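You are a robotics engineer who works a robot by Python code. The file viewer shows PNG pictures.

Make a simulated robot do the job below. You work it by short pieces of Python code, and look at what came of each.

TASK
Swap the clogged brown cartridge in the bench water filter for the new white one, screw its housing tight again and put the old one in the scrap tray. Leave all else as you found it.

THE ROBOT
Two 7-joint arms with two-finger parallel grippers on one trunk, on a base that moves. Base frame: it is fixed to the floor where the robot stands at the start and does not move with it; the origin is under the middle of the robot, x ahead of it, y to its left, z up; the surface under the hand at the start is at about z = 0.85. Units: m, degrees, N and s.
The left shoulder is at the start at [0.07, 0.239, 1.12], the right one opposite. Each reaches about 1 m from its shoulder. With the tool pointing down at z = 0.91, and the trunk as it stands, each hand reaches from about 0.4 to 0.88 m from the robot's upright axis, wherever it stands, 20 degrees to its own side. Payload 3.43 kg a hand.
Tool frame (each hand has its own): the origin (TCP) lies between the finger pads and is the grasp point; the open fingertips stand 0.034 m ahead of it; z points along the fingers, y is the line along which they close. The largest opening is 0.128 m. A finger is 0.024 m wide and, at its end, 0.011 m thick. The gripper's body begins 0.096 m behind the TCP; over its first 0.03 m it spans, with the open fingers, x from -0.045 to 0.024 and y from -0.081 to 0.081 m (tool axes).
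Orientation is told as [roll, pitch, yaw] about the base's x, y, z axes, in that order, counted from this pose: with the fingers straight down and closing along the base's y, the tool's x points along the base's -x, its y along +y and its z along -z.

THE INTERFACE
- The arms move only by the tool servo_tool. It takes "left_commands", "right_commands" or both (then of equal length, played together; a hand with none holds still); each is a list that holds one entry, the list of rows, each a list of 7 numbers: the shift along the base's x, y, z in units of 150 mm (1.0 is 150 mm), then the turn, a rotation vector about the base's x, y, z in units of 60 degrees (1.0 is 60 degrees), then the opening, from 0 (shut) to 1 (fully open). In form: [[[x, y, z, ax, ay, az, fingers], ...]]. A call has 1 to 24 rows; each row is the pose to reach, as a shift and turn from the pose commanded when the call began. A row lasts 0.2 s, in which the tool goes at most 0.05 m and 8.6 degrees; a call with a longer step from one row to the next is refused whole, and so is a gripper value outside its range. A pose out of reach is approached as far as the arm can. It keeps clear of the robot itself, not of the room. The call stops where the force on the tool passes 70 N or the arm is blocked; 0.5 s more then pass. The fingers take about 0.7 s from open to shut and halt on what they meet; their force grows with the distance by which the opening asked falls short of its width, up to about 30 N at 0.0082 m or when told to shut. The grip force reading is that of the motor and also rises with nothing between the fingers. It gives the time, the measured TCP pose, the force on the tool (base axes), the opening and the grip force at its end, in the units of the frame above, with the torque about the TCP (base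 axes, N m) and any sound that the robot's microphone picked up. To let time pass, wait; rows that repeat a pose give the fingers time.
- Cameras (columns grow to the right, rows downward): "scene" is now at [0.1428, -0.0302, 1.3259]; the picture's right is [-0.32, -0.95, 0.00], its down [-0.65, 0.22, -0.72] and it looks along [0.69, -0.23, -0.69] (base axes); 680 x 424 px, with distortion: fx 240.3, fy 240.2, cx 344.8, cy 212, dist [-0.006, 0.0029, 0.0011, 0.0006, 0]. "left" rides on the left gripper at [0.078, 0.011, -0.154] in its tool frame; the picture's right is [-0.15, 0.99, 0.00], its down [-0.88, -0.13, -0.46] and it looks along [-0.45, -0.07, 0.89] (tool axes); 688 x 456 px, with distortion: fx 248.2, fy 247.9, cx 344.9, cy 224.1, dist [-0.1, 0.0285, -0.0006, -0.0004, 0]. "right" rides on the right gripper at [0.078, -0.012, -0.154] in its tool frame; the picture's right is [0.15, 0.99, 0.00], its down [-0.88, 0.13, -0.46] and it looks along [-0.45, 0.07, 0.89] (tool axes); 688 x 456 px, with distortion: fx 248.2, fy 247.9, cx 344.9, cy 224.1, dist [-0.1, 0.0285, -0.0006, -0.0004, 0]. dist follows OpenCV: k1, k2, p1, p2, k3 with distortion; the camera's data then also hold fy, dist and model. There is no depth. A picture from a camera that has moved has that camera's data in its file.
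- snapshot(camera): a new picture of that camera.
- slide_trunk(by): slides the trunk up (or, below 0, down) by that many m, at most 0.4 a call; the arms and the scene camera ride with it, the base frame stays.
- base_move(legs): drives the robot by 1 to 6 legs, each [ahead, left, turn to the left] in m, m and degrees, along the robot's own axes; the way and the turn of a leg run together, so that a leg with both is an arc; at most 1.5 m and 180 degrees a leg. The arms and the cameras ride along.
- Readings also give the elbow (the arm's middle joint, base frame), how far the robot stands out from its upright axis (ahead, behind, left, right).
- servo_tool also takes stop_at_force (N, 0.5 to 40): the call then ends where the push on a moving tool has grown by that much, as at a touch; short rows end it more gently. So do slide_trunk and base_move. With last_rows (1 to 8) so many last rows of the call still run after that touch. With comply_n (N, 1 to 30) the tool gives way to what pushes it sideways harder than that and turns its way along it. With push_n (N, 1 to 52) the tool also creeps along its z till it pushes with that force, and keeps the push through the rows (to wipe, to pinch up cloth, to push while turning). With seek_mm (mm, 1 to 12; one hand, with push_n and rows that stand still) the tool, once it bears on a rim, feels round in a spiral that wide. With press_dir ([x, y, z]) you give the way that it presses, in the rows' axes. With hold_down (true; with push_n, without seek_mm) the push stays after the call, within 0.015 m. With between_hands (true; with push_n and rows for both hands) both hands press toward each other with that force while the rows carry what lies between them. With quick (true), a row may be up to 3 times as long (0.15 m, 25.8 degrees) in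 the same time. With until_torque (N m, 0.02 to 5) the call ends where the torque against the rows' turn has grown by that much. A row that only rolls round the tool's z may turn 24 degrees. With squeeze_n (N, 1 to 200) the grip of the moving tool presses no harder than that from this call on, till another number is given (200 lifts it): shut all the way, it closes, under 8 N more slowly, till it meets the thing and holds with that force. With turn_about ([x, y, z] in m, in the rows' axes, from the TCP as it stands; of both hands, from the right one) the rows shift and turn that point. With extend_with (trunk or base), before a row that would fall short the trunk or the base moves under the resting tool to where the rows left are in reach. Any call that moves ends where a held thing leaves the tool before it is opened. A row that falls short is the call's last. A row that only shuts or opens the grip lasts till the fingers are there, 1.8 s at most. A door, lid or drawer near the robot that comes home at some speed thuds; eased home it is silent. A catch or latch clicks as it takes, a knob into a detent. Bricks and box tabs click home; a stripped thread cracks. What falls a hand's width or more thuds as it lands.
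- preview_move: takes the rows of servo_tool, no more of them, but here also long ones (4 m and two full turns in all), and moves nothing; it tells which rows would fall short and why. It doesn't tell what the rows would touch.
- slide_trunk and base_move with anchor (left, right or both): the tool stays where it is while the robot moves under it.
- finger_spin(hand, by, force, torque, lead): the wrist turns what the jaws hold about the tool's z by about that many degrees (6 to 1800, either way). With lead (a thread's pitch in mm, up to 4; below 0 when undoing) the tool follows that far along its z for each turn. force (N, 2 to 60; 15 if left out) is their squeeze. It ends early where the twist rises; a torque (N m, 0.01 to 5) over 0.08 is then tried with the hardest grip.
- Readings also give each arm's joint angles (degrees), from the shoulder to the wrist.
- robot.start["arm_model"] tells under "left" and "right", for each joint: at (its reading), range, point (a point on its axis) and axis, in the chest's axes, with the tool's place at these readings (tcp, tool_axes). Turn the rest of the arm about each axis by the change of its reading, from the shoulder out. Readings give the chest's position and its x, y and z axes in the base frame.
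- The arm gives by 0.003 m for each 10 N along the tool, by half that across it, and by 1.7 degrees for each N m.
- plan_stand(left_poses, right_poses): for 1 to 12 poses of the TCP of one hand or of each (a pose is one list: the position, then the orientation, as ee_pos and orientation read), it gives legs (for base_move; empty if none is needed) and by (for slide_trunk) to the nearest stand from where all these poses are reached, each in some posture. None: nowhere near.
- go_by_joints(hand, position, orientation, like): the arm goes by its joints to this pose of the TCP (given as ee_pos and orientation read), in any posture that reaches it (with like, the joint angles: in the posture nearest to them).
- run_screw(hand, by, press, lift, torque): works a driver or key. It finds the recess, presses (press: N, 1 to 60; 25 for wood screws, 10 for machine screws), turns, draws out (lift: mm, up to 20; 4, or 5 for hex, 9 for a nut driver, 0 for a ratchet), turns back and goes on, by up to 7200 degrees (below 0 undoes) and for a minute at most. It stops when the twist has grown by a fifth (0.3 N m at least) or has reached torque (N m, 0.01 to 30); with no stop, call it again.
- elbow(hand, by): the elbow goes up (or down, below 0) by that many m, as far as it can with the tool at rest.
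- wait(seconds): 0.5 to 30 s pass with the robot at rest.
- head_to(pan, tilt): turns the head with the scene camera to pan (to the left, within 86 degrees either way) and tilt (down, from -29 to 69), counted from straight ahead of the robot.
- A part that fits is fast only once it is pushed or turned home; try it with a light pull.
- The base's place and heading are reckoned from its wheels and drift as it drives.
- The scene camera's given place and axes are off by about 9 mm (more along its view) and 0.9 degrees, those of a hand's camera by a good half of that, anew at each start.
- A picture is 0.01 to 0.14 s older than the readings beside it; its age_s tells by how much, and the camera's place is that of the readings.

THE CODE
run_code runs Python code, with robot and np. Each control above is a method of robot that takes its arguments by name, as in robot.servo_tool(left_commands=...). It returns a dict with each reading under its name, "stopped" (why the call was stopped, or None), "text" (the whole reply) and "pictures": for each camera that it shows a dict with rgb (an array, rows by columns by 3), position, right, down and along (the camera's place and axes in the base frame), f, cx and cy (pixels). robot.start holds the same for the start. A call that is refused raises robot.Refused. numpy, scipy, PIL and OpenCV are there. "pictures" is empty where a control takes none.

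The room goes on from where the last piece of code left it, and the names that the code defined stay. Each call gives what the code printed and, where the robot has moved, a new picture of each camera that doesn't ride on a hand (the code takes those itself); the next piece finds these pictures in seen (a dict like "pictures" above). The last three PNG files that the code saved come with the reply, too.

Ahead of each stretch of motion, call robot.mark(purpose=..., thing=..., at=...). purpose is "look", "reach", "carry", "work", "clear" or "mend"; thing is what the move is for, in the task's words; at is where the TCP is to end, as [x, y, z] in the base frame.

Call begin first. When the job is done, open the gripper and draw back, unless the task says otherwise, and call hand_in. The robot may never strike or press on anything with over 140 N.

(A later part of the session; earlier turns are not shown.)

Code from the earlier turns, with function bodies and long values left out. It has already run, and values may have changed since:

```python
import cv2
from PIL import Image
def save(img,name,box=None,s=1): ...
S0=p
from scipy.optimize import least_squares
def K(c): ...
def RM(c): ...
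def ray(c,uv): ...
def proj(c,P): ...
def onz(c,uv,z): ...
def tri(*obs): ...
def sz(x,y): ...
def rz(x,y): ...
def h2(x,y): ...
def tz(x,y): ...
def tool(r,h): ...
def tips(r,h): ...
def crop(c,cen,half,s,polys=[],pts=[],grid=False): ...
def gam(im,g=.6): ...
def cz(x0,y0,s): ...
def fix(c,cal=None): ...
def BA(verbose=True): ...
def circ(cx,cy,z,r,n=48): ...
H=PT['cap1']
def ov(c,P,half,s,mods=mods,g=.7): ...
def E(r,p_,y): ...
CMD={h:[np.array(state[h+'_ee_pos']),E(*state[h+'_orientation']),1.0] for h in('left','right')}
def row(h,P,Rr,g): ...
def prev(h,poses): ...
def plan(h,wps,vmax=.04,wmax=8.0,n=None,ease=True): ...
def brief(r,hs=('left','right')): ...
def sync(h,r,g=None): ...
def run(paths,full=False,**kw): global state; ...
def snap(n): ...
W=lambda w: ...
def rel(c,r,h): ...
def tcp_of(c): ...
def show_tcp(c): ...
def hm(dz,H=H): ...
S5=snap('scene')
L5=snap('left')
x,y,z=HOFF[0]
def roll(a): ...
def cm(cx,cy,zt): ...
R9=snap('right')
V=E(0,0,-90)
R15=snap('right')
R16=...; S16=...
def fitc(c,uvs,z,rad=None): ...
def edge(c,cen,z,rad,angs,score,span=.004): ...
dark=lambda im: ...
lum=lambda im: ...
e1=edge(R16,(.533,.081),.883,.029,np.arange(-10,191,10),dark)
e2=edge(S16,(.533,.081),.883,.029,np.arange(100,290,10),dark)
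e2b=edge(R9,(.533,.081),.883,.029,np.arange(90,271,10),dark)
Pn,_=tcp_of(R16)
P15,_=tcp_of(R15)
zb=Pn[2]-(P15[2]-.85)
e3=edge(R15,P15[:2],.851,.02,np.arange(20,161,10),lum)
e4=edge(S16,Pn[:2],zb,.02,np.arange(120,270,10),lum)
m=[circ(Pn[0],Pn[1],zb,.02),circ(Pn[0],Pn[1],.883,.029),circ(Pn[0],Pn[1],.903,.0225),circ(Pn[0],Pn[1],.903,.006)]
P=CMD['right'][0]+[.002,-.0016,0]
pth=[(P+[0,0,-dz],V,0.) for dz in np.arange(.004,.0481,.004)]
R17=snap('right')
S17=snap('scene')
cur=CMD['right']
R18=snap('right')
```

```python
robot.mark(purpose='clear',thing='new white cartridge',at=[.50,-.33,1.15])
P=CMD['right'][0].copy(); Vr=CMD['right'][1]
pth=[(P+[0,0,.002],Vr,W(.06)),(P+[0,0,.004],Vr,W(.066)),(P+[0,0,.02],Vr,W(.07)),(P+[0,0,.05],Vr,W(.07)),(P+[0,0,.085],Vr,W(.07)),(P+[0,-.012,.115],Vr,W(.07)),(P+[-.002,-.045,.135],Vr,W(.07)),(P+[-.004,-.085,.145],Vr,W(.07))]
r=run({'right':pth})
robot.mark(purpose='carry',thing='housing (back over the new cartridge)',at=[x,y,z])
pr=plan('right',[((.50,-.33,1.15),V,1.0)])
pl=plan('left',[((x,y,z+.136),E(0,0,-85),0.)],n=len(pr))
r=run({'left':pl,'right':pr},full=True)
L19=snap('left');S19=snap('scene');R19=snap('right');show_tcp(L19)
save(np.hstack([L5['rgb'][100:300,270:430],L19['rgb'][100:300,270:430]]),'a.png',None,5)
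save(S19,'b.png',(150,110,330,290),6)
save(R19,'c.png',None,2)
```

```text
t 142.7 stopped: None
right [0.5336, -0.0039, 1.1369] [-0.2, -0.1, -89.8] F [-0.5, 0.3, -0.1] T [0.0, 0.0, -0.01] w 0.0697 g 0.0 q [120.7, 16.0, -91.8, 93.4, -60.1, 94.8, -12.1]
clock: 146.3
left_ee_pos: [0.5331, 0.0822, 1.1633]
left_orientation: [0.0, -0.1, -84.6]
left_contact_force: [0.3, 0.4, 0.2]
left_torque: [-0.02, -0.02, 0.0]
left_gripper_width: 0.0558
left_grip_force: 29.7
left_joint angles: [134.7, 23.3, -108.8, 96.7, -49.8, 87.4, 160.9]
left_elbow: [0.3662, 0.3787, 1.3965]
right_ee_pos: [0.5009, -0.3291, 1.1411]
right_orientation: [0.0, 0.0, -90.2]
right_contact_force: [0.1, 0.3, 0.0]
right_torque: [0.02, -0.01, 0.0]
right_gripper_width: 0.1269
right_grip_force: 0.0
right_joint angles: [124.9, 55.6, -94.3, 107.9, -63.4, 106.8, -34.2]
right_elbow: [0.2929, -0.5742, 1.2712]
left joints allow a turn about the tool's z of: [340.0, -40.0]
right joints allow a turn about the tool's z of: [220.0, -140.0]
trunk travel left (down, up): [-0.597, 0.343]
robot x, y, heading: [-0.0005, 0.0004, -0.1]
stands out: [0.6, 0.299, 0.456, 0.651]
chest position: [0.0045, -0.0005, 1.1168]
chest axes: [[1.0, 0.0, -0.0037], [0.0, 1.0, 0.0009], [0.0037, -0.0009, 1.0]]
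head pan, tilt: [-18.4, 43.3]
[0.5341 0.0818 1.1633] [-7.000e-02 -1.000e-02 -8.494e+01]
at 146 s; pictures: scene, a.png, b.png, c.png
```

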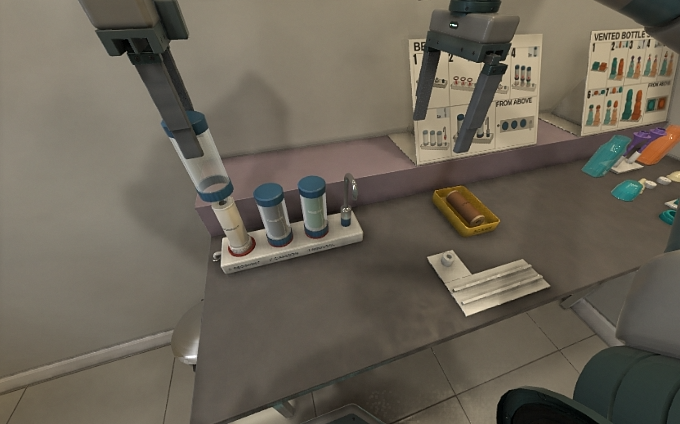

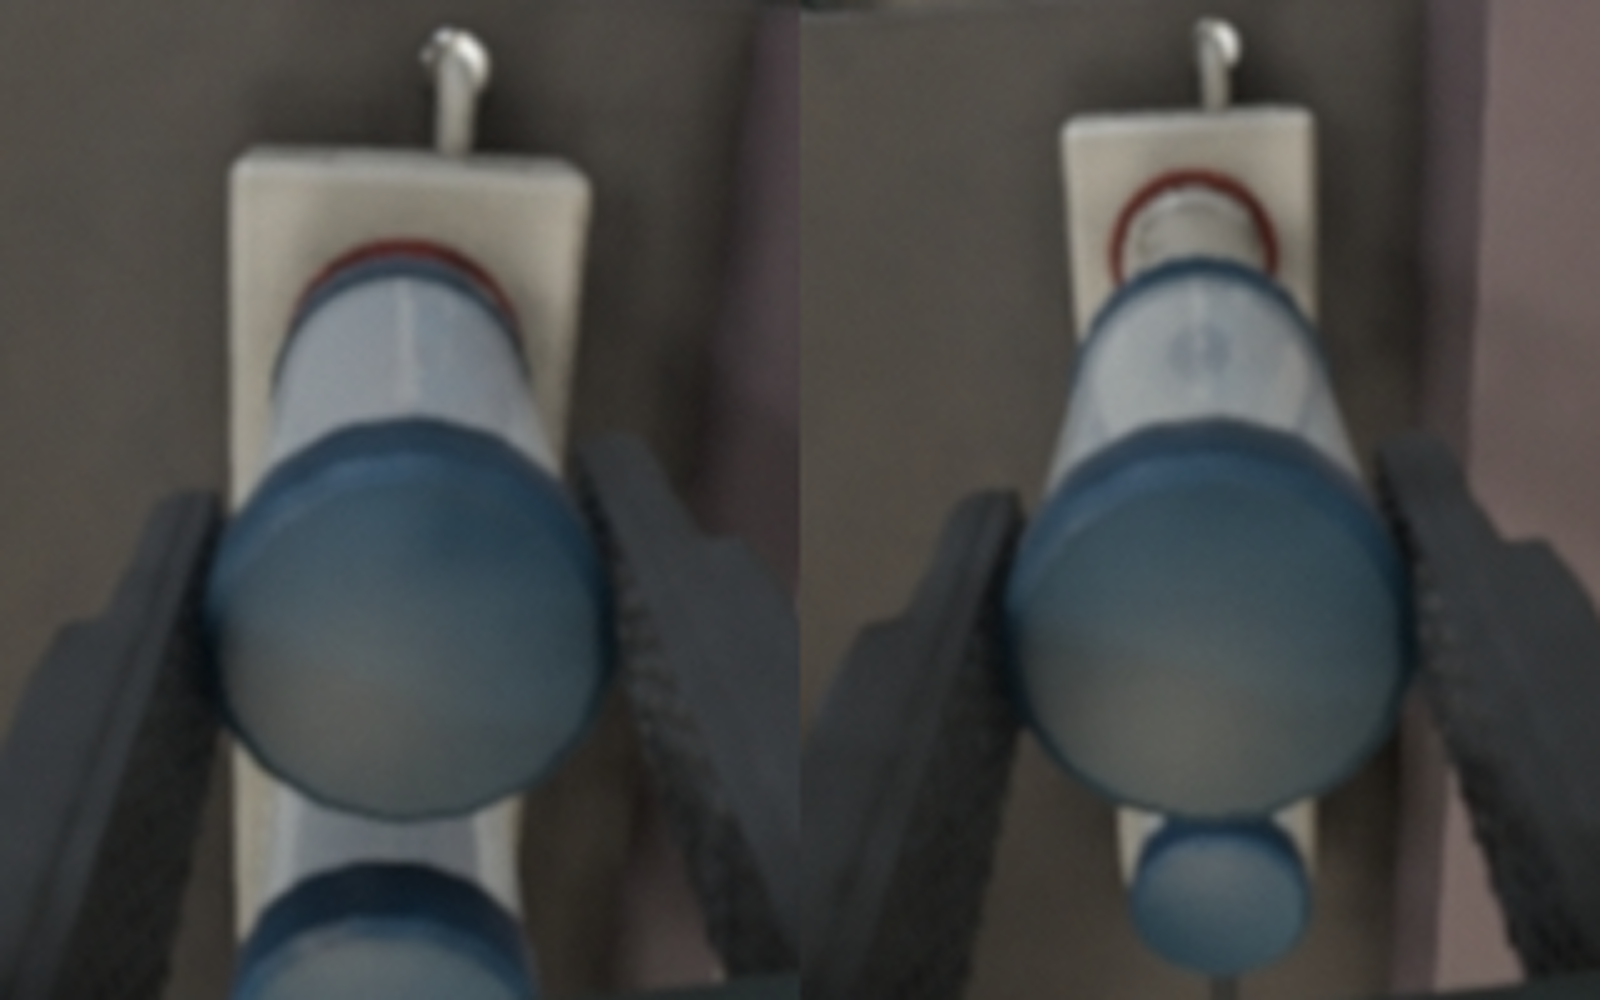

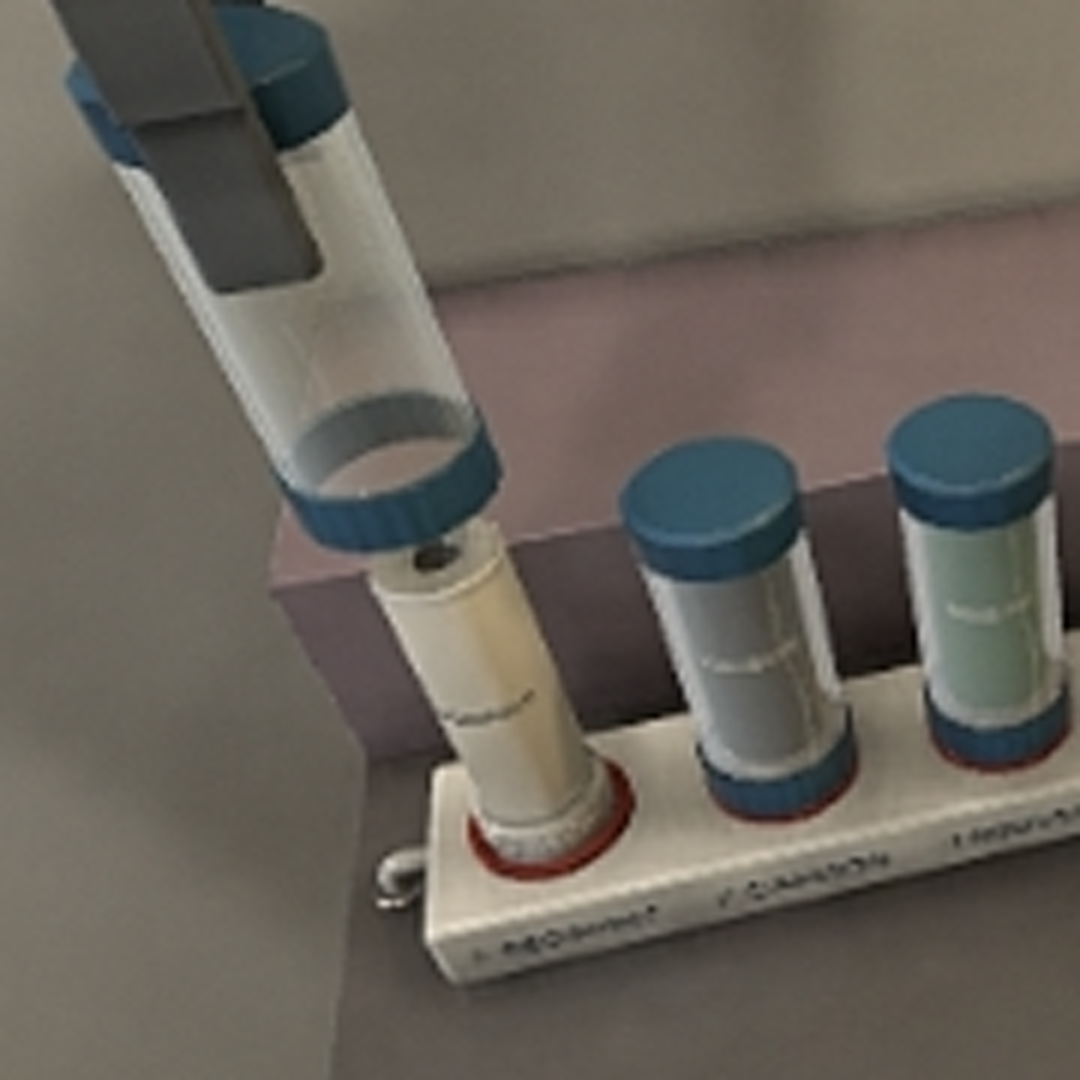

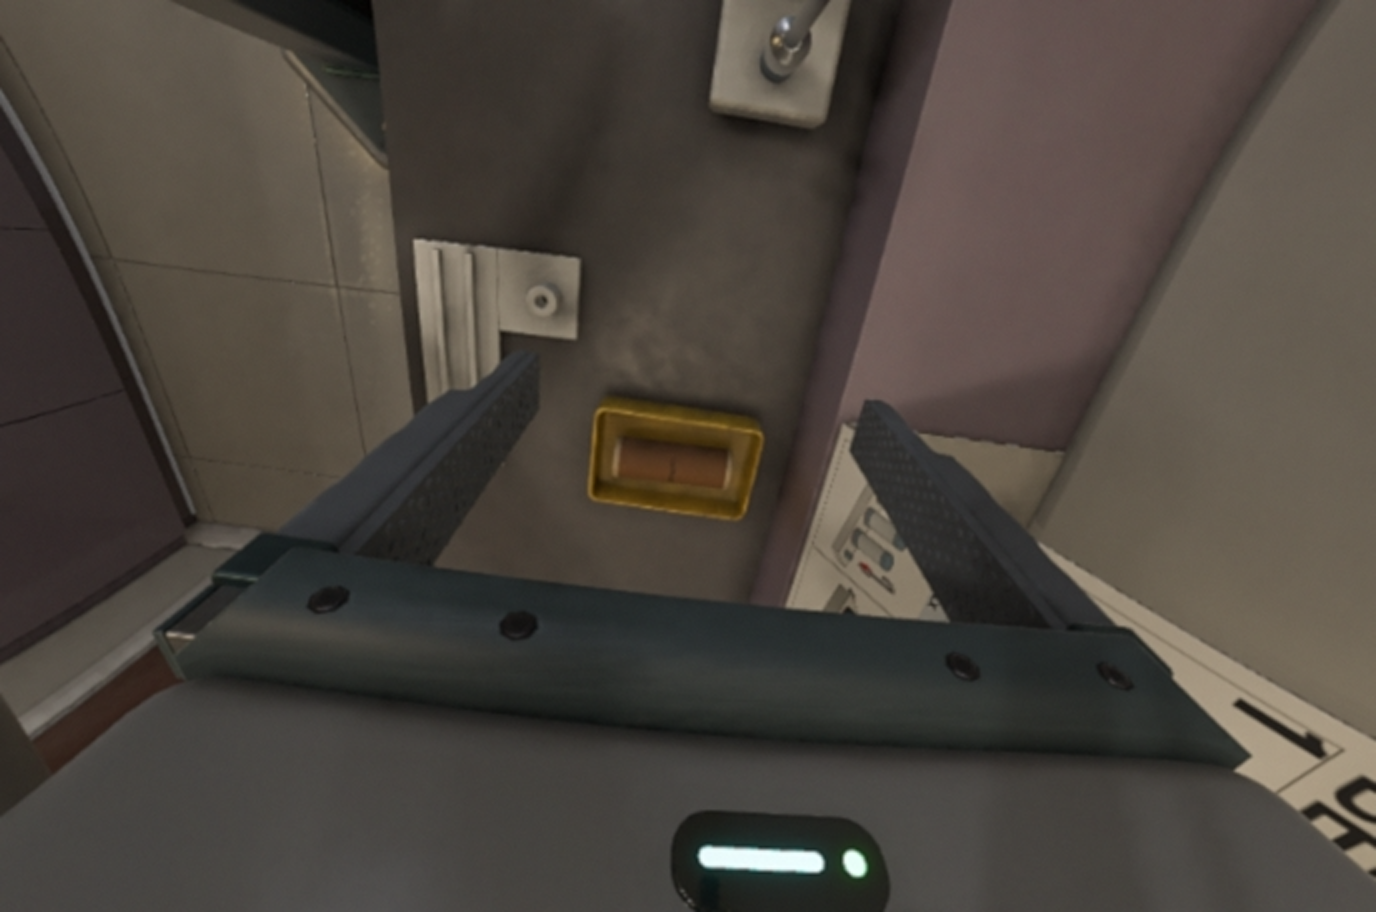

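```python
f19=cz(150,110,6); g19=cz(270,100,5)
top=tri((fix(S19),f19(436,555)),(fix(L19),g19(400,352))); print('cartridge top',top)
print('ring L',fitc(L19,edge(L19,(.533,.082),.883,.029,np.arange(0,181,10),dark),.883))
print('ring S',fitc(S19,edge(S19,(.533,.082),.883,.029,np.arange(100,290,10),dark),.883))
print('ring L5',fitc(L5,edge(L5,(.533,.082),.883,.029,np.arange(40,141,10),dark),.883,.029))
blue=lambda im:im[...,2]-im[...,0]
for zz in(1.033,1.036):
    eL=edge(L19,(.533,.082),zz,.028,np.arange(20,161,10),dark); eS=edge(S19,(.533,.082),zz,.028,np.arange(120,280,10),blue)
    print(zz,'collar L',fitc(L19,eL,zz,.028),'collar S',fitc(S19,eS,zz,.028))
cx,cy,zt=top[0]
m=[circ(cx,cy,zt,.0195),circ(cx,cy,1.034,.028),circ(cx,cy,.883,.029)]
Image.fromarray(np.hstack([ov(S19,[cx,cy,.98],45,8,m),ov(L19,[cx,cy,.99],36,10,m)])).save('a.png')
```

```text
cartridge top (array([0.534 , 0.0812, 1.0119]), [np.float64(0.5), np.float64(0.5)])
ring L (array([0.5325, 0.0808, 0.0284]), np.float64(0.82))
ring S (array([0.5326, 0.0818, 0.0289]), np.float64(0.86))
ring L5 (array([0.5342, 0.0806, 0.02  ]), np.float64(0.26))
1.033 collar L (array([0.5342, 0.0804, 0.02  ]), np.float64(2.95)) collar S (array([0.5359, 0.0831, 0.02  ]), np.float64(4.64))
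1.036 collar L (array([0.5343, 0.0808, 0.02  ]), np.float64(3.15)) collar S (array([0.5351, 0.0835, 0.02  ]), np.float64(1.25))
at 146 s; pictures: a.png
```

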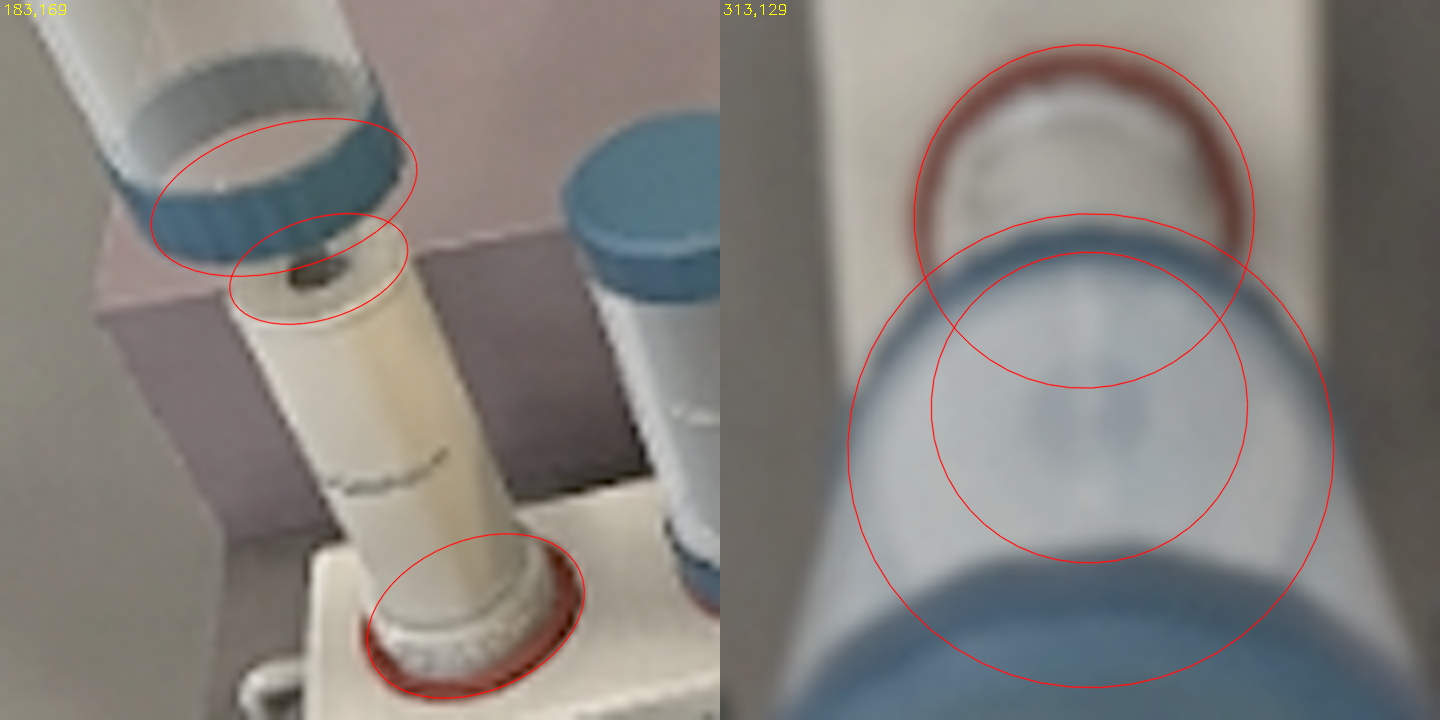

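```python
P=CMD['left'][0]+[-.0005,-.0007,0]; VL=E(0,0,-85)
dzs=list(np.arange(.008,.1281,.008))+[.132,.135,.138,.141,.144,.147]
r=run({'left':[(P+[0,0,-dz],VL,0.) for dz in dzs]},stop_at_force=5,full=True)
L20=snap('left');S20=snap('scene');show_tcp(L20)
save(np.hstack([L5['rgb'][100:300,270:430],L20['rgb'][100:300,270:430]]),'a.png',None,5)
Image.fromarray(np.hstack([ov(S5,[H[0],H[1],.95],45,8,[]),ov(S20,[H[0],H[1],.95],45,8,[])])).save('b.png')
```

```text
clock: 153.2
left_ee_pos: [0.5339, 0.0806, 1.0208]
left_orientation: [0.1, -0.1, -84.6]
left_contact_force: [2.5, -2.2, -0.5]
left_torque: [0.01, -0.04, -0.01]
left_gripper_width: 0.0558
left_grip_force: 29.8
left_joint angles: [125.7, 24.1, -114.6, 108.8, -61.2, 73.2, 168.5]
left_elbow: [0.4055, 0.3864, 1.3389]
right_ee_pos: [0.5011, -0.3296, 1.1407]
right_orientation: [-0.1, 0.0, -90.2]
right_contact_force: [-0.3, 0.3, 0.1]
right_torque: [-0.01, -0.03, 0.04]
right_gripper_width: 0.1269
right_grip_force: 0.1
right_joint angles: [124.8, 55.6, -94.3, 107.9, -63.3, 106.8, -34.2]
right_elbow: [0.2929, -0.5742, 1.2712]
left joints allow a turn about the tool's z of: [350.0, -30.0]
trunk travel left (down, up): [-0.597, 0.343]
robot x, y, heading: [-0.0005, 0.0004, -0.1]
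stands out: [0.6, 0.299, 0.463, 0.652]
chest position: [0.0049, -0.0009, 1.1167]
chest axes: [[1.0, -0.0001, -0.004], [0.0001, 1.0, 0.0012], [0.004, -0.0012, 1.0]]
head pan, tilt: [-18.4, 43.3]
stopped in row 22 (left hand): the force on the tool changed by as much as was asked; the commanded pose now lies on the row's line, as far along as the tool got
[0.5333 0.081  1.0206] [ 3.000e-02  0.000e+00 -8.476e+01]
at 153 s; pictures: scene, a.png, b.png
```

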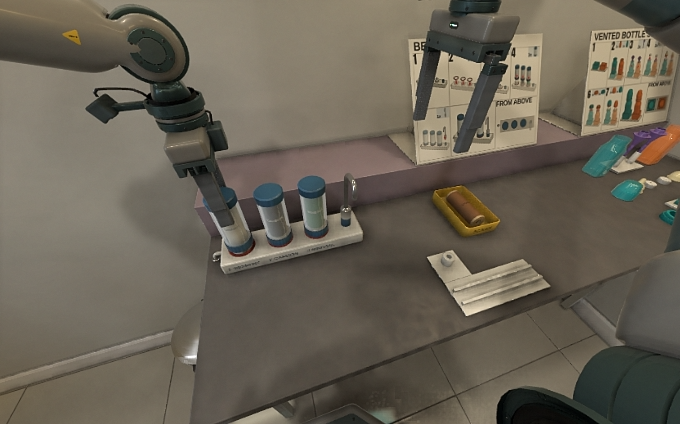

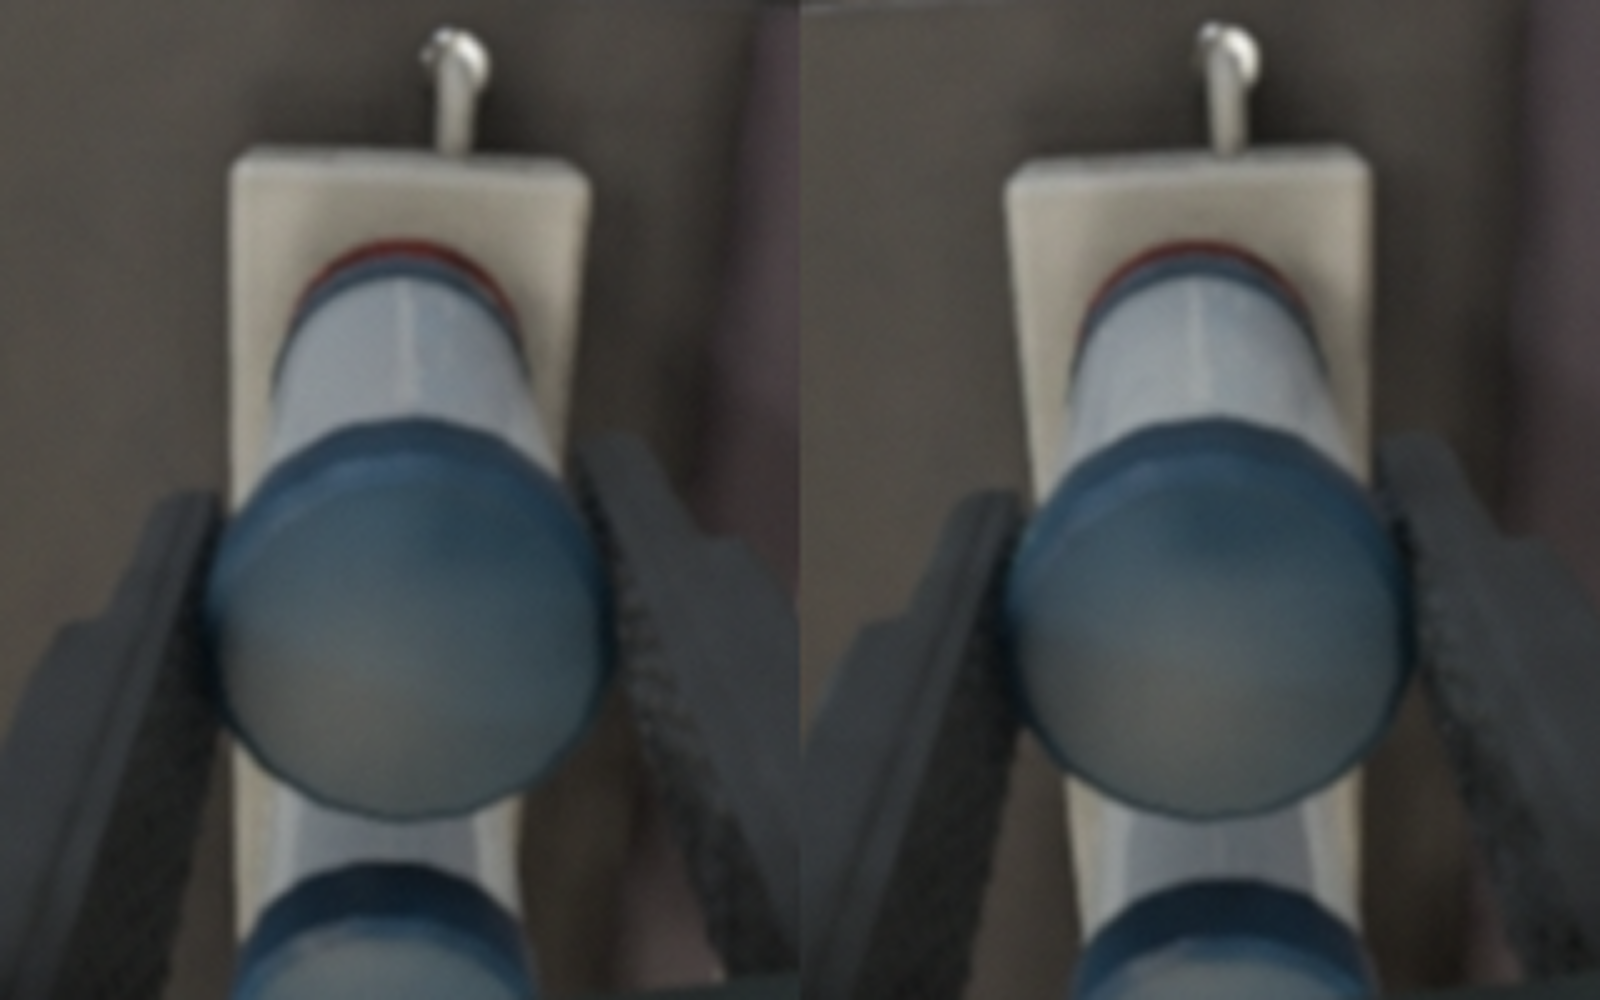

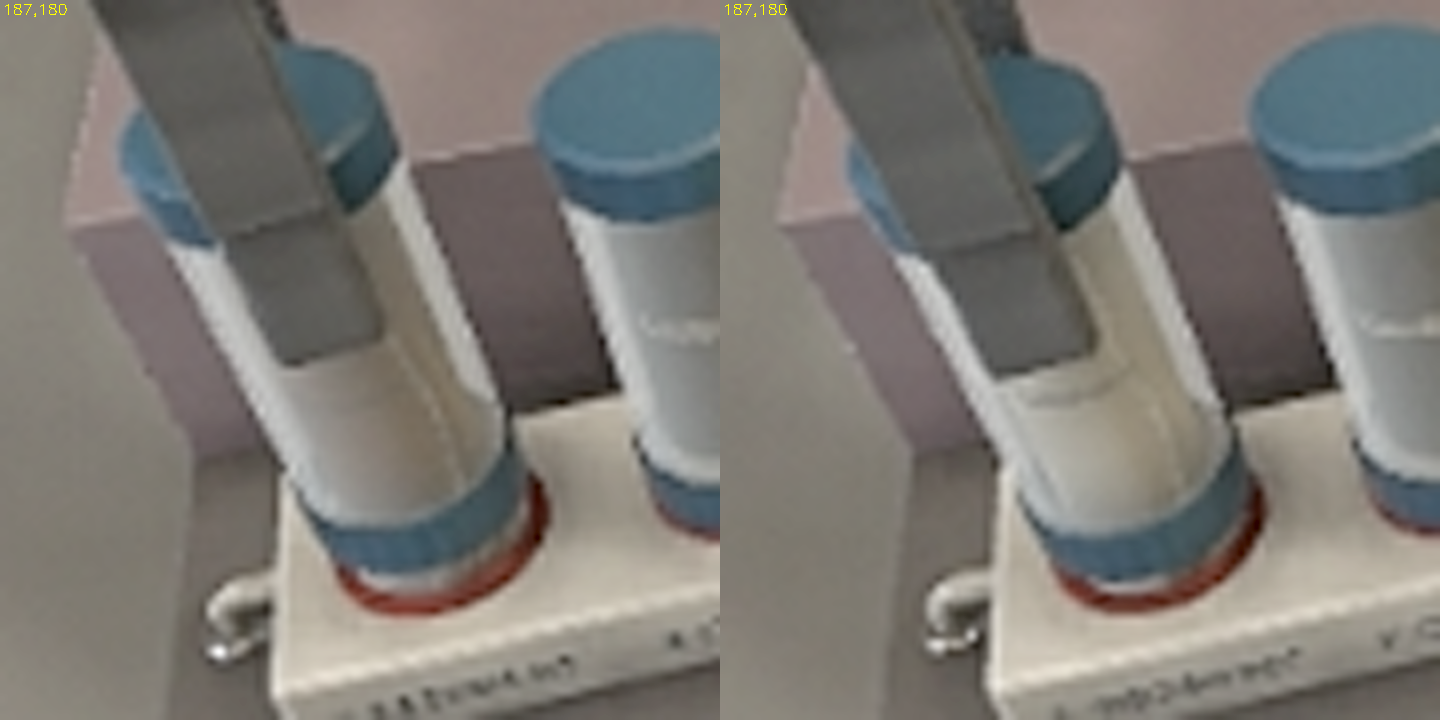

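```python
Pn,Rn=tcp_of(L20)
for zz in(1.024,1.026,1.028):
    e=edge(L20,Pn[:2],zz,.0275,list(np.arange(-170,-9,10)),blue); print(zz,fitc(L20,e,zz))
    e=edge(L20,Pn[:2],zz-.014,.0275,list(np.arange(30,151,10)),dark); print('   near',fitc(L20,e,zz-.014,.028))
print(Pn, 'ring',fitc(L20,edge(L20,(.533,.082),.883,.029,np.arange(40,141,10),dark),.883,.029))
m=[circ(Pn[0],Pn[1],1.026,.028),circ(Pn[0],Pn[1],1.011,.028),circ(Pn[0],Pn[1],.883,.029)]
Image.fromarray(ov(L20,[Pn[0],Pn[1],1.0],70,7,m)).save('a.png')
```

```text
1.024 (array([0.5333, 0.0789, 0.028 ]), np.float64(0.85))
   near (array([0.5345, 0.0794, 0.02  ]), np.float64(2.27))
1.026 (array([0.5331, 0.0791, 0.0272]), np.float64(1.65))
   near (array([0.5333, 0.0803, 0.02  ]), np.float64(3.24))
1.028 (array([0.5331, 0.0793, 0.0265]), np.float64(2.75))
   near (array([0.5332, 0.0808, 0.02  ]), np.float64(2.92))
[0.5332542  0.08095299 1.02062879] ring (array([0.5327, 0.0805, 0.02  ]), np.float64(0.28))
at 153 s; pictures: a.png
```

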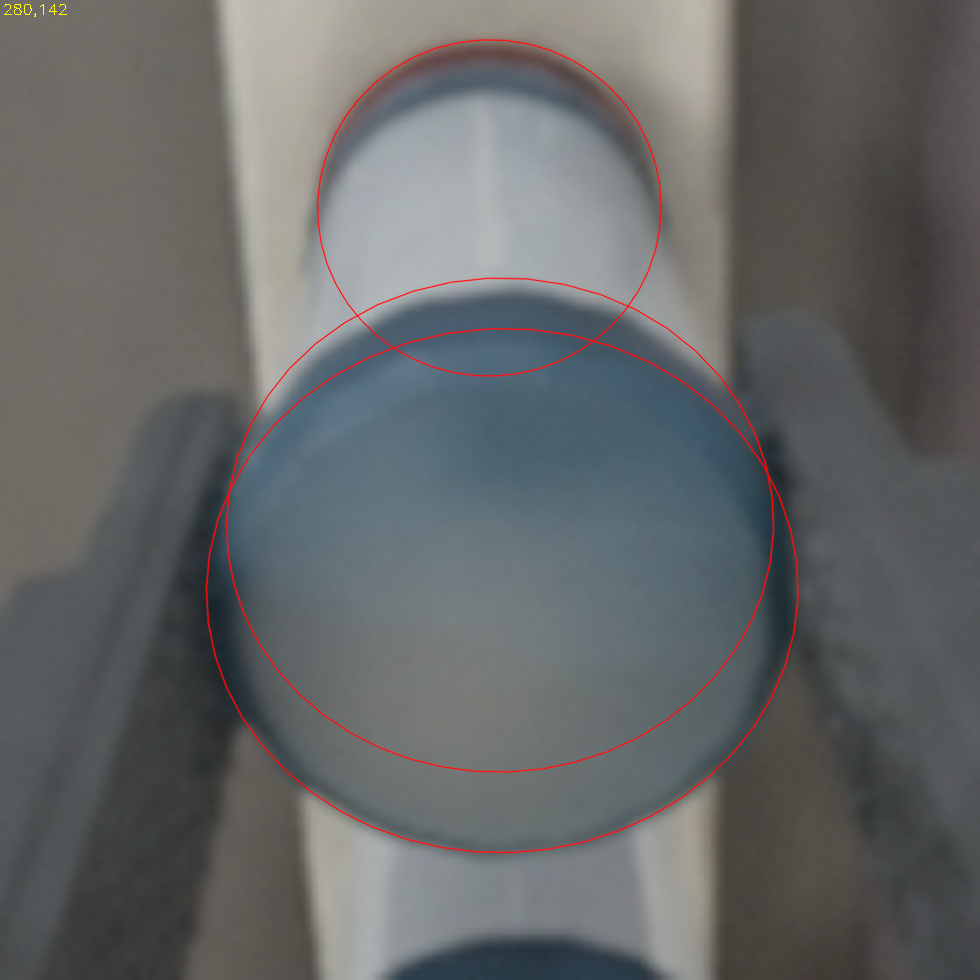

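```python
robot.mark(purpose='work',thing='housing (screw it tight)',at=[.5335,.0807,1.011])
angs=[5,15,30]+list(range(50,291,20))+[300]
rows=[[.0003/.15,-.0003/.15,0,0,0,-a/60,0.] for a in angs]
r=robot.servo_tool(left_commands=[rows],push_n=4,until_torque=.3); state=r; print(r['text']); sync('left',r)
L21=snap('left');S21=snap('scene');show_tcp(L21)
Image.fromarray(np.hstack([ov(S20,[H[0],H[1],.95],45,8,[]),ov(S21,[H[0],H[1],.95],45,8,[])])).save('b.png')
```

```text
clock: 157.8
left_ee_pos: [0.5333, 0.0805, 1.019]
left_orientation: [0.1, -0.2, -24.5]
left_contact_force: [2.9, 0.2, 1.2]
left_torque: [-0.04, -0.04, 0.03]
left_gripper_width: 0.0558
left_grip_force: 29.6
left_joint angles: [97.2, 26.7, -76.8, 109.0, -78.8, 103.2, -120.2]
left_elbow: [0.4639, 0.4044, 1.1734]
right_ee_pos: [0.5011, -0.3292, 1.141]
right_orientation: [0.0, 0.0, -90.2]
right_contact_force: [0.4, 0.6, -0.7]
right_torque: [0.03, 0.0, -0.01]
right_gripper_width: 0.1269
right_grip_force: 0.0
right_joint angles: [124.9, 55.7, -94.3, 108.0, -63.3, 106.8, -34.1]
right_elbow: [0.2901, -0.5755, 1.2725]
left joints allow a turn about the tool's z of: [50.0, -300.0]
trunk travel left (down, up): [-0.597, 0.343]
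robot x, y, heading: [-0.0005, 0.0004, -0.1]
stands out: [0.581, 0.299, 0.474, 0.651]
chest position: [0.0041, -0.0019, 1.1162]
chest axes: [[1.0, 0.0, -0.0043], [0.0, 1.0, 0.0009], [0.0043, -0.0009, 1.0]]
head pan, tilt: [-18.4, 43.3]
[0.5344 0.0817 1.0177] [  0.11  -0.08 -24.54]
at 158 s; pictures: scene, b.png
```

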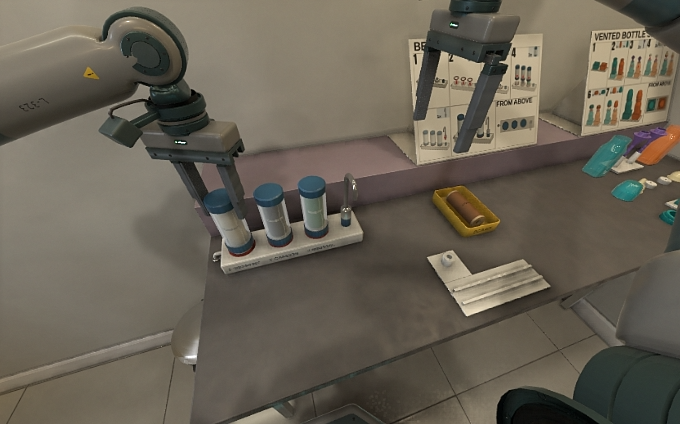

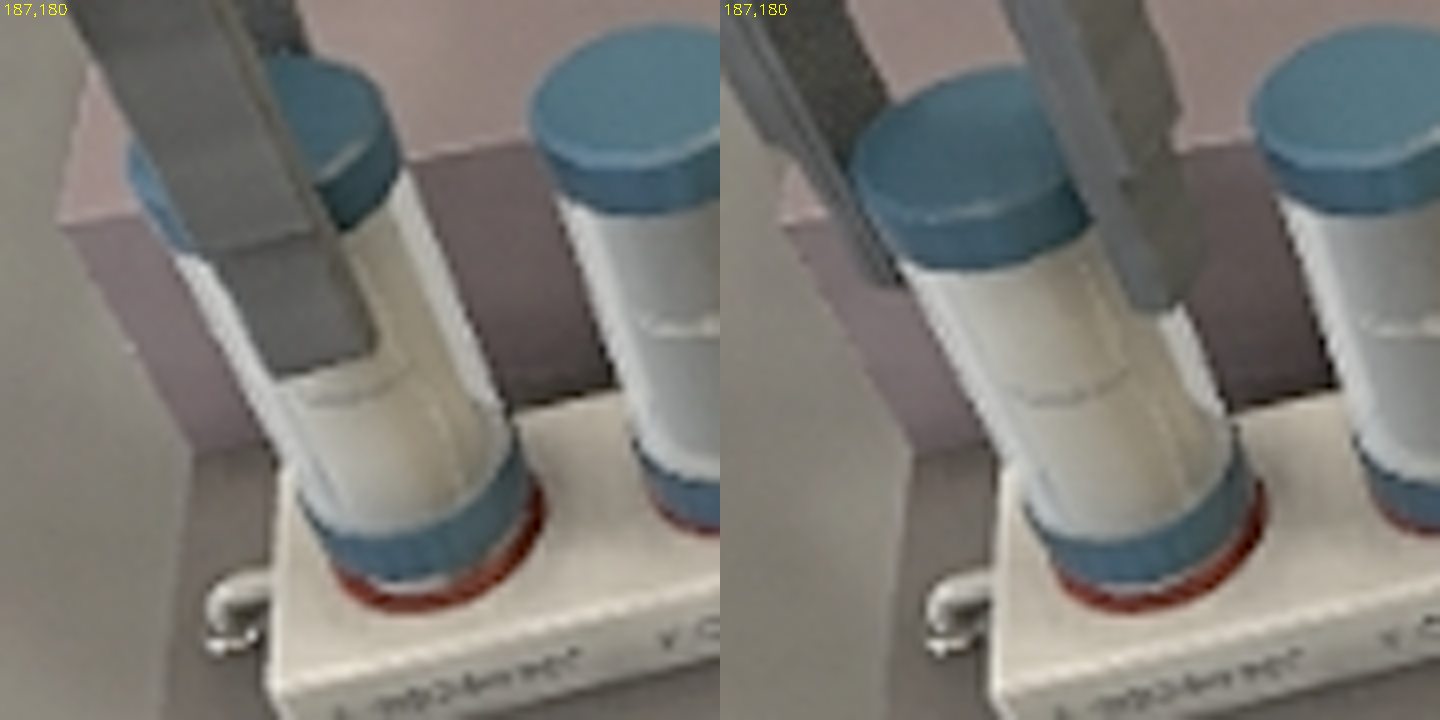

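```python
def back(a,dxy=(0,0),sq=15):
    d=[dxy[0]/.15,dxy[1]/.15,0]
    n=int(np.ceil(a/23.5)); rows=[[0,0,0,0,0,0,W(.068)]]
    rows+=[d+[0,0,a*(i+1)/n/60,W(.068)] for i in range(n)]
    rows+=[d+[0,0,a/60,W(.068)],d+[0,0,a/60,0.]]
    r=robot.servo_tool(left_commands=[rows],squeeze_n=sq); brief(r,['left']); return r
def fwd(a,step=22,tq=.15):
    n=int(np.ceil(a/step)); an=[a*(i+1)/n for i in range(n)]
    rows=[[0,0,-.003*b/360/.15,0,0,-b/60,0.] for b in an]
    r=robot.servo_tool(left_commands=[rows],until_torque=tq); brief(r,['left']); return r
r=back(300,(.0004,0))
if not r['stopped']: r=fwd(330)
S22=snap('scene')
if not r['stopped']:
    r=back(330)
    if not r['stopped']: r=fwd(330)
S23=snap('scene'); L23=snap('left'); show_tcp(L23); state=r
Image.fromarray(np.hstack([ov(S0,[H[0],H[1],.95],45,8,[]),ov(S23,[H[0],H[1],.95],45,8,[])])).save('b.png')
```

```text
t 162.4 stopped: None
left [0.532, 0.0824, 1.0186] [0.0, -0.1, -84.7] F [2.3, 1.0, 0.4] T [-0.07, -0.06, -0.01] w 0.0549 g 15.1 q [124.5, 24.5, -113.4, 108.8, -62.2, 74.0, 169.2]
t 166.1 stopped: None
left [0.5329, 0.0813, 1.0153] [-0.2, -0.2, -54.5] F [-1.4, 0.7, 1.5] T [-0.05, -0.03, 0.07] w 0.0549 g 15.0 q [98.0, 27.0, -78.6, 108.9, -78.3, 101.4, -150.7]
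t 171.0 stopped: None
left [0.5329, 0.0809, 1.015] [-0.1, -0.3, -84.7] F [-0.8, 1.4, 0.4] T [-0.02, 0.21, 0.03] w 0.0555 g 15.0 q [123.4, 24.7, -112.6, 108.9, -63.0, 74.4, 169.7]
t 174.7 stopped: None
left [0.533, 0.0807, 1.0141] [-0.1, -0.1, -54.9] F [1.5, -1.0, 2.3] T [0.01, -0.09, 0.04] w 0.0555 g 15.0 q [97.3, 27.0, -78.3, 109.2, -78.9, 101.6, -150.9]
[0.5336 0.0811 1.0121] [-2.800e-01 -1.000e-02 -5.494e+01]
at 175 s; pictures: scene, b.png
```

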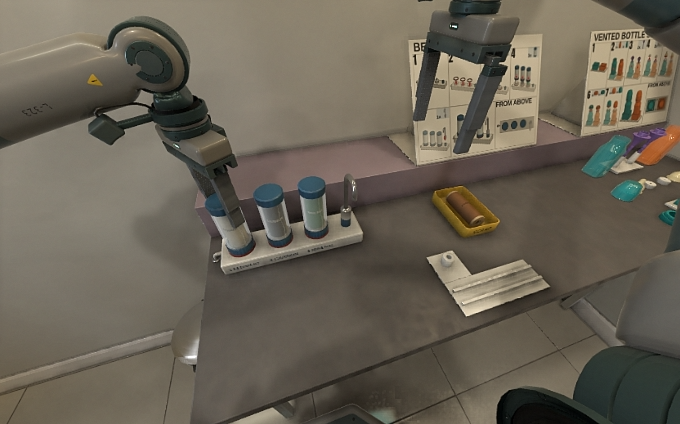

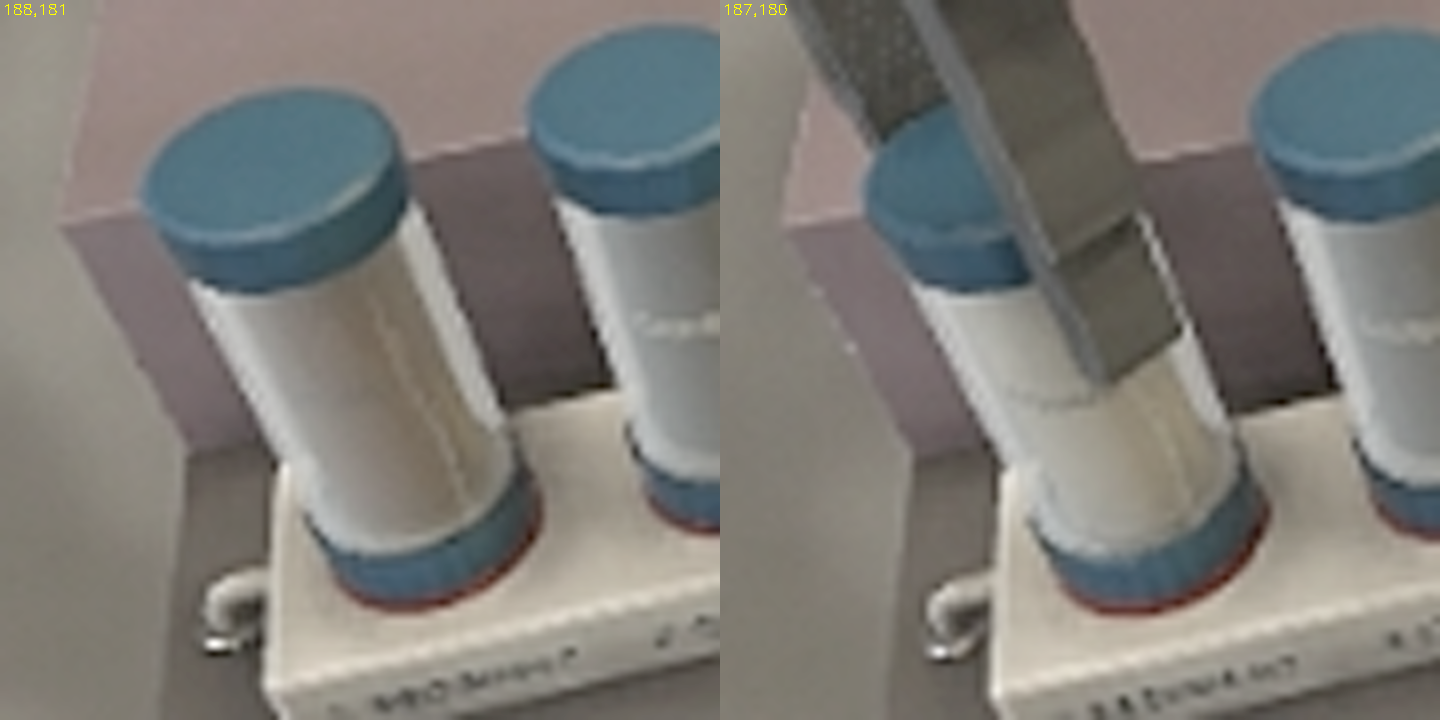

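```python
r=back(300,sq=25)
if not r['stopped']: r=fwd(216,step=9,tq=.2)
print(r['text'])
S24=snap('scene'); L24=snap('left'); show_tcp(L24); state=r
save(np.vstack([S0['rgb'][170:290,190:400],S24['rgb'][170:290,190:400]]),'a.png',None,5)
```

```text
t 179.0 stopped: None
left [0.5327, 0.0807, 1.0143] [0.2, -0.2, -114.8] F [2.1, -0.6, 2.5] T [0.03, 0.14, -0.02] w 0.055 g 23.9 q [120.1, 25.8, -108.2, 109.2, -65.7, 77.8, 141.7]
t 182.7 stopped: stopped in row 17 (left hand): the torque grew by the amount asked; the commanded pose is now the measured one
left [0.5327, 0.081, 1.0109] [0.1, 0.0, 116.4] F [0.6, 0.8, -0.2] T [-0.01, -0.03, -0.4] w 0.055 g 24.3 q [107.8, 27.7, -92.0, 109.1, -73.2, 90.7, 17.6]
clock: 182.7
left_ee_pos: [0.5327, 0.081, 1.0109]
left_orientation: [0.1, 0.0, 116.4]
left_contact_force: [0.6, 0.8, -0.2]
left_torque: [-0.01, -0.03, -0.4]
left_gripper_width: 0.055
left_grip_force: 24.3
left_joint angles: [107.8, 27.7, -92.0, 109.1, -73.2, 90.7, 17.6]
left_elbow: [0.4478, 0.4087, 1.2314]
right_ee_pos: [0.5009, -0.3292, 1.141]
right_orientation: [0.0, 0.0, -90.2]
right_contact_force: [0.0, 0.7, 0.4]
right_torque: [0.05, 0.0, -0.02]
right_gripper_width: 0.1269
right_grip_force: 0.1
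right_joint angles: [125.0, 55.6, -94.3, 107.8, -63.3, 106.9, -34.2]
right_elbow: [0.291, -0.5768, 1.2683]
left joints allow a turn about the tool's z of: [190.0, -180.0]
trunk travel left (down, up): [-0.596, 0.344]
robot x, y, heading: [-0.0005, 0.0004, -0.1]
stands out: [0.602, 0.299, 0.474, 0.651]
chest position: [0.0034, -0.0014, 1.1147]
chest axes: [[1.0, 0.0, -0.004], [0.0, 1.0, 0.0009], [0.004, -0.0009, 1.0]]
head pan, tilt: [-18.4, 43.3]
stopped in row 17 (left hand): the torque grew by the amount asked; the commanded pose is now the measured one
[0.5317 0.0805 1.0088] [2.0000e-02 1.5000e-01 1.1627e+02]
at 183 s; pictures: scene, a.png
```

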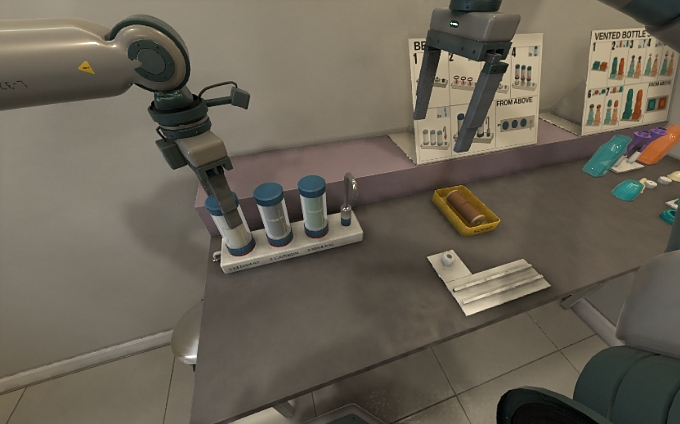

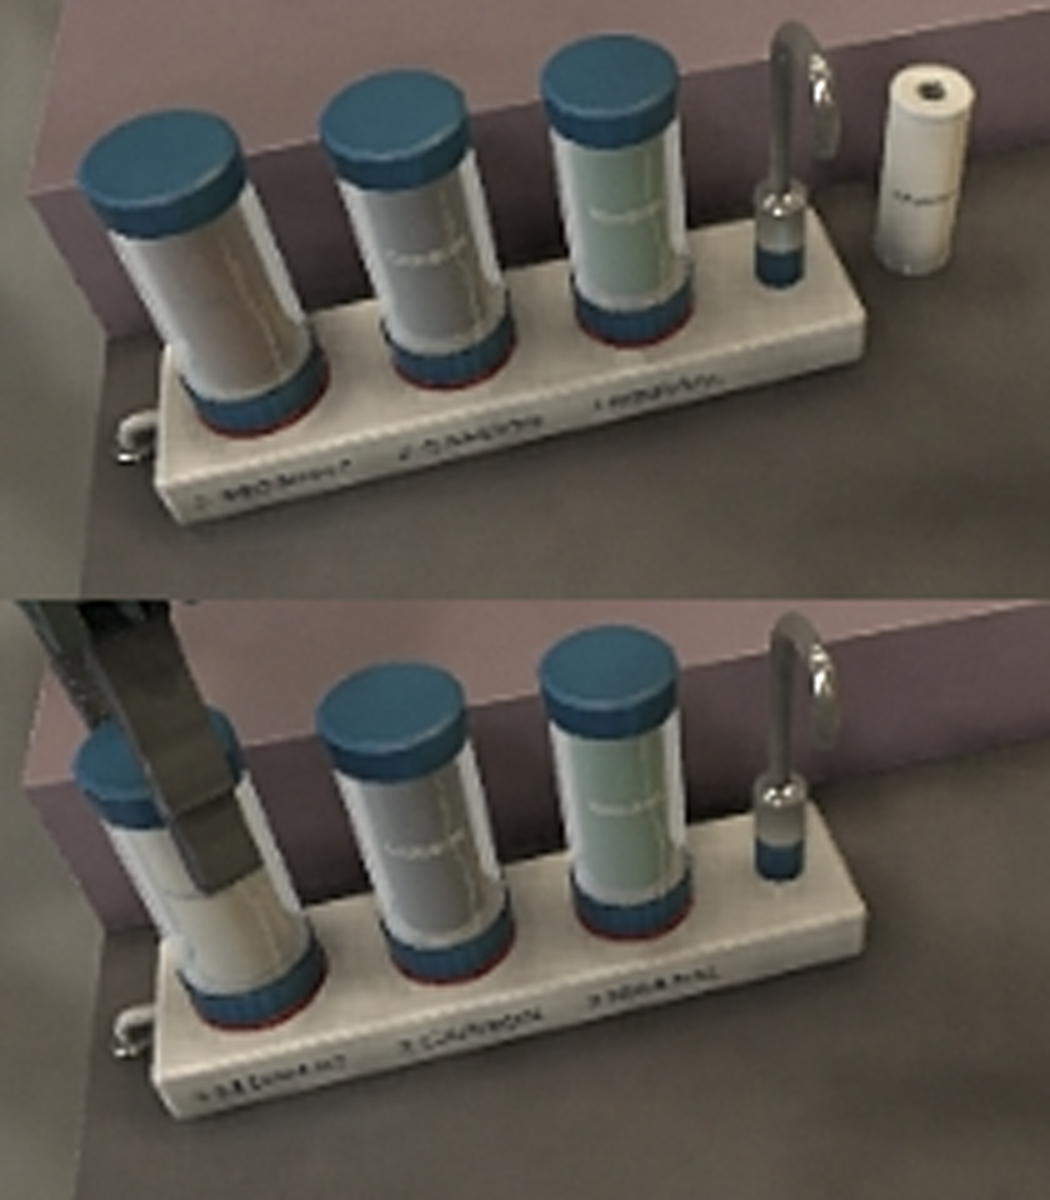

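```python
def nudge(a,n=3):
    rows=[[0,0,0,0,0,-a*(i+1)/n/60,0.] for i in range(n)]+[[0,0,0,0,0,-a/60,0.]]
    r=robot.servo_tool(left_commands=[rows],squeeze_n=30); print(r['left_orientation'],r['left_torque'],r['left_contact_force'],r['left_gripper_width'],r['stopped'],[l for l in r['text'].split('\n') if 'sound' in l or 'heard' in l]); return r
r=nudge(1.5)
if r['left_torque'][2]<.45: r=nudge(1.5)
S25=snap('scene');L25=snap('left')
save(np.vstack([S24['rgb'][170:290,190:400],S25['rgb'][170:290,190:400]]),'a.png',None,5)
```

```text
[0.0, 0.0, 117.0] [-0.22, 0.66, 0.01] [4.5, 1.1, 0.3] 0.0546 None []
[0.0, -0.1, 116.7] [0.07, -0.3, 0.99] [2.2, -0.2, -1.3] 0.0546 None []
at 184 s; pictures: scene, a.png
```

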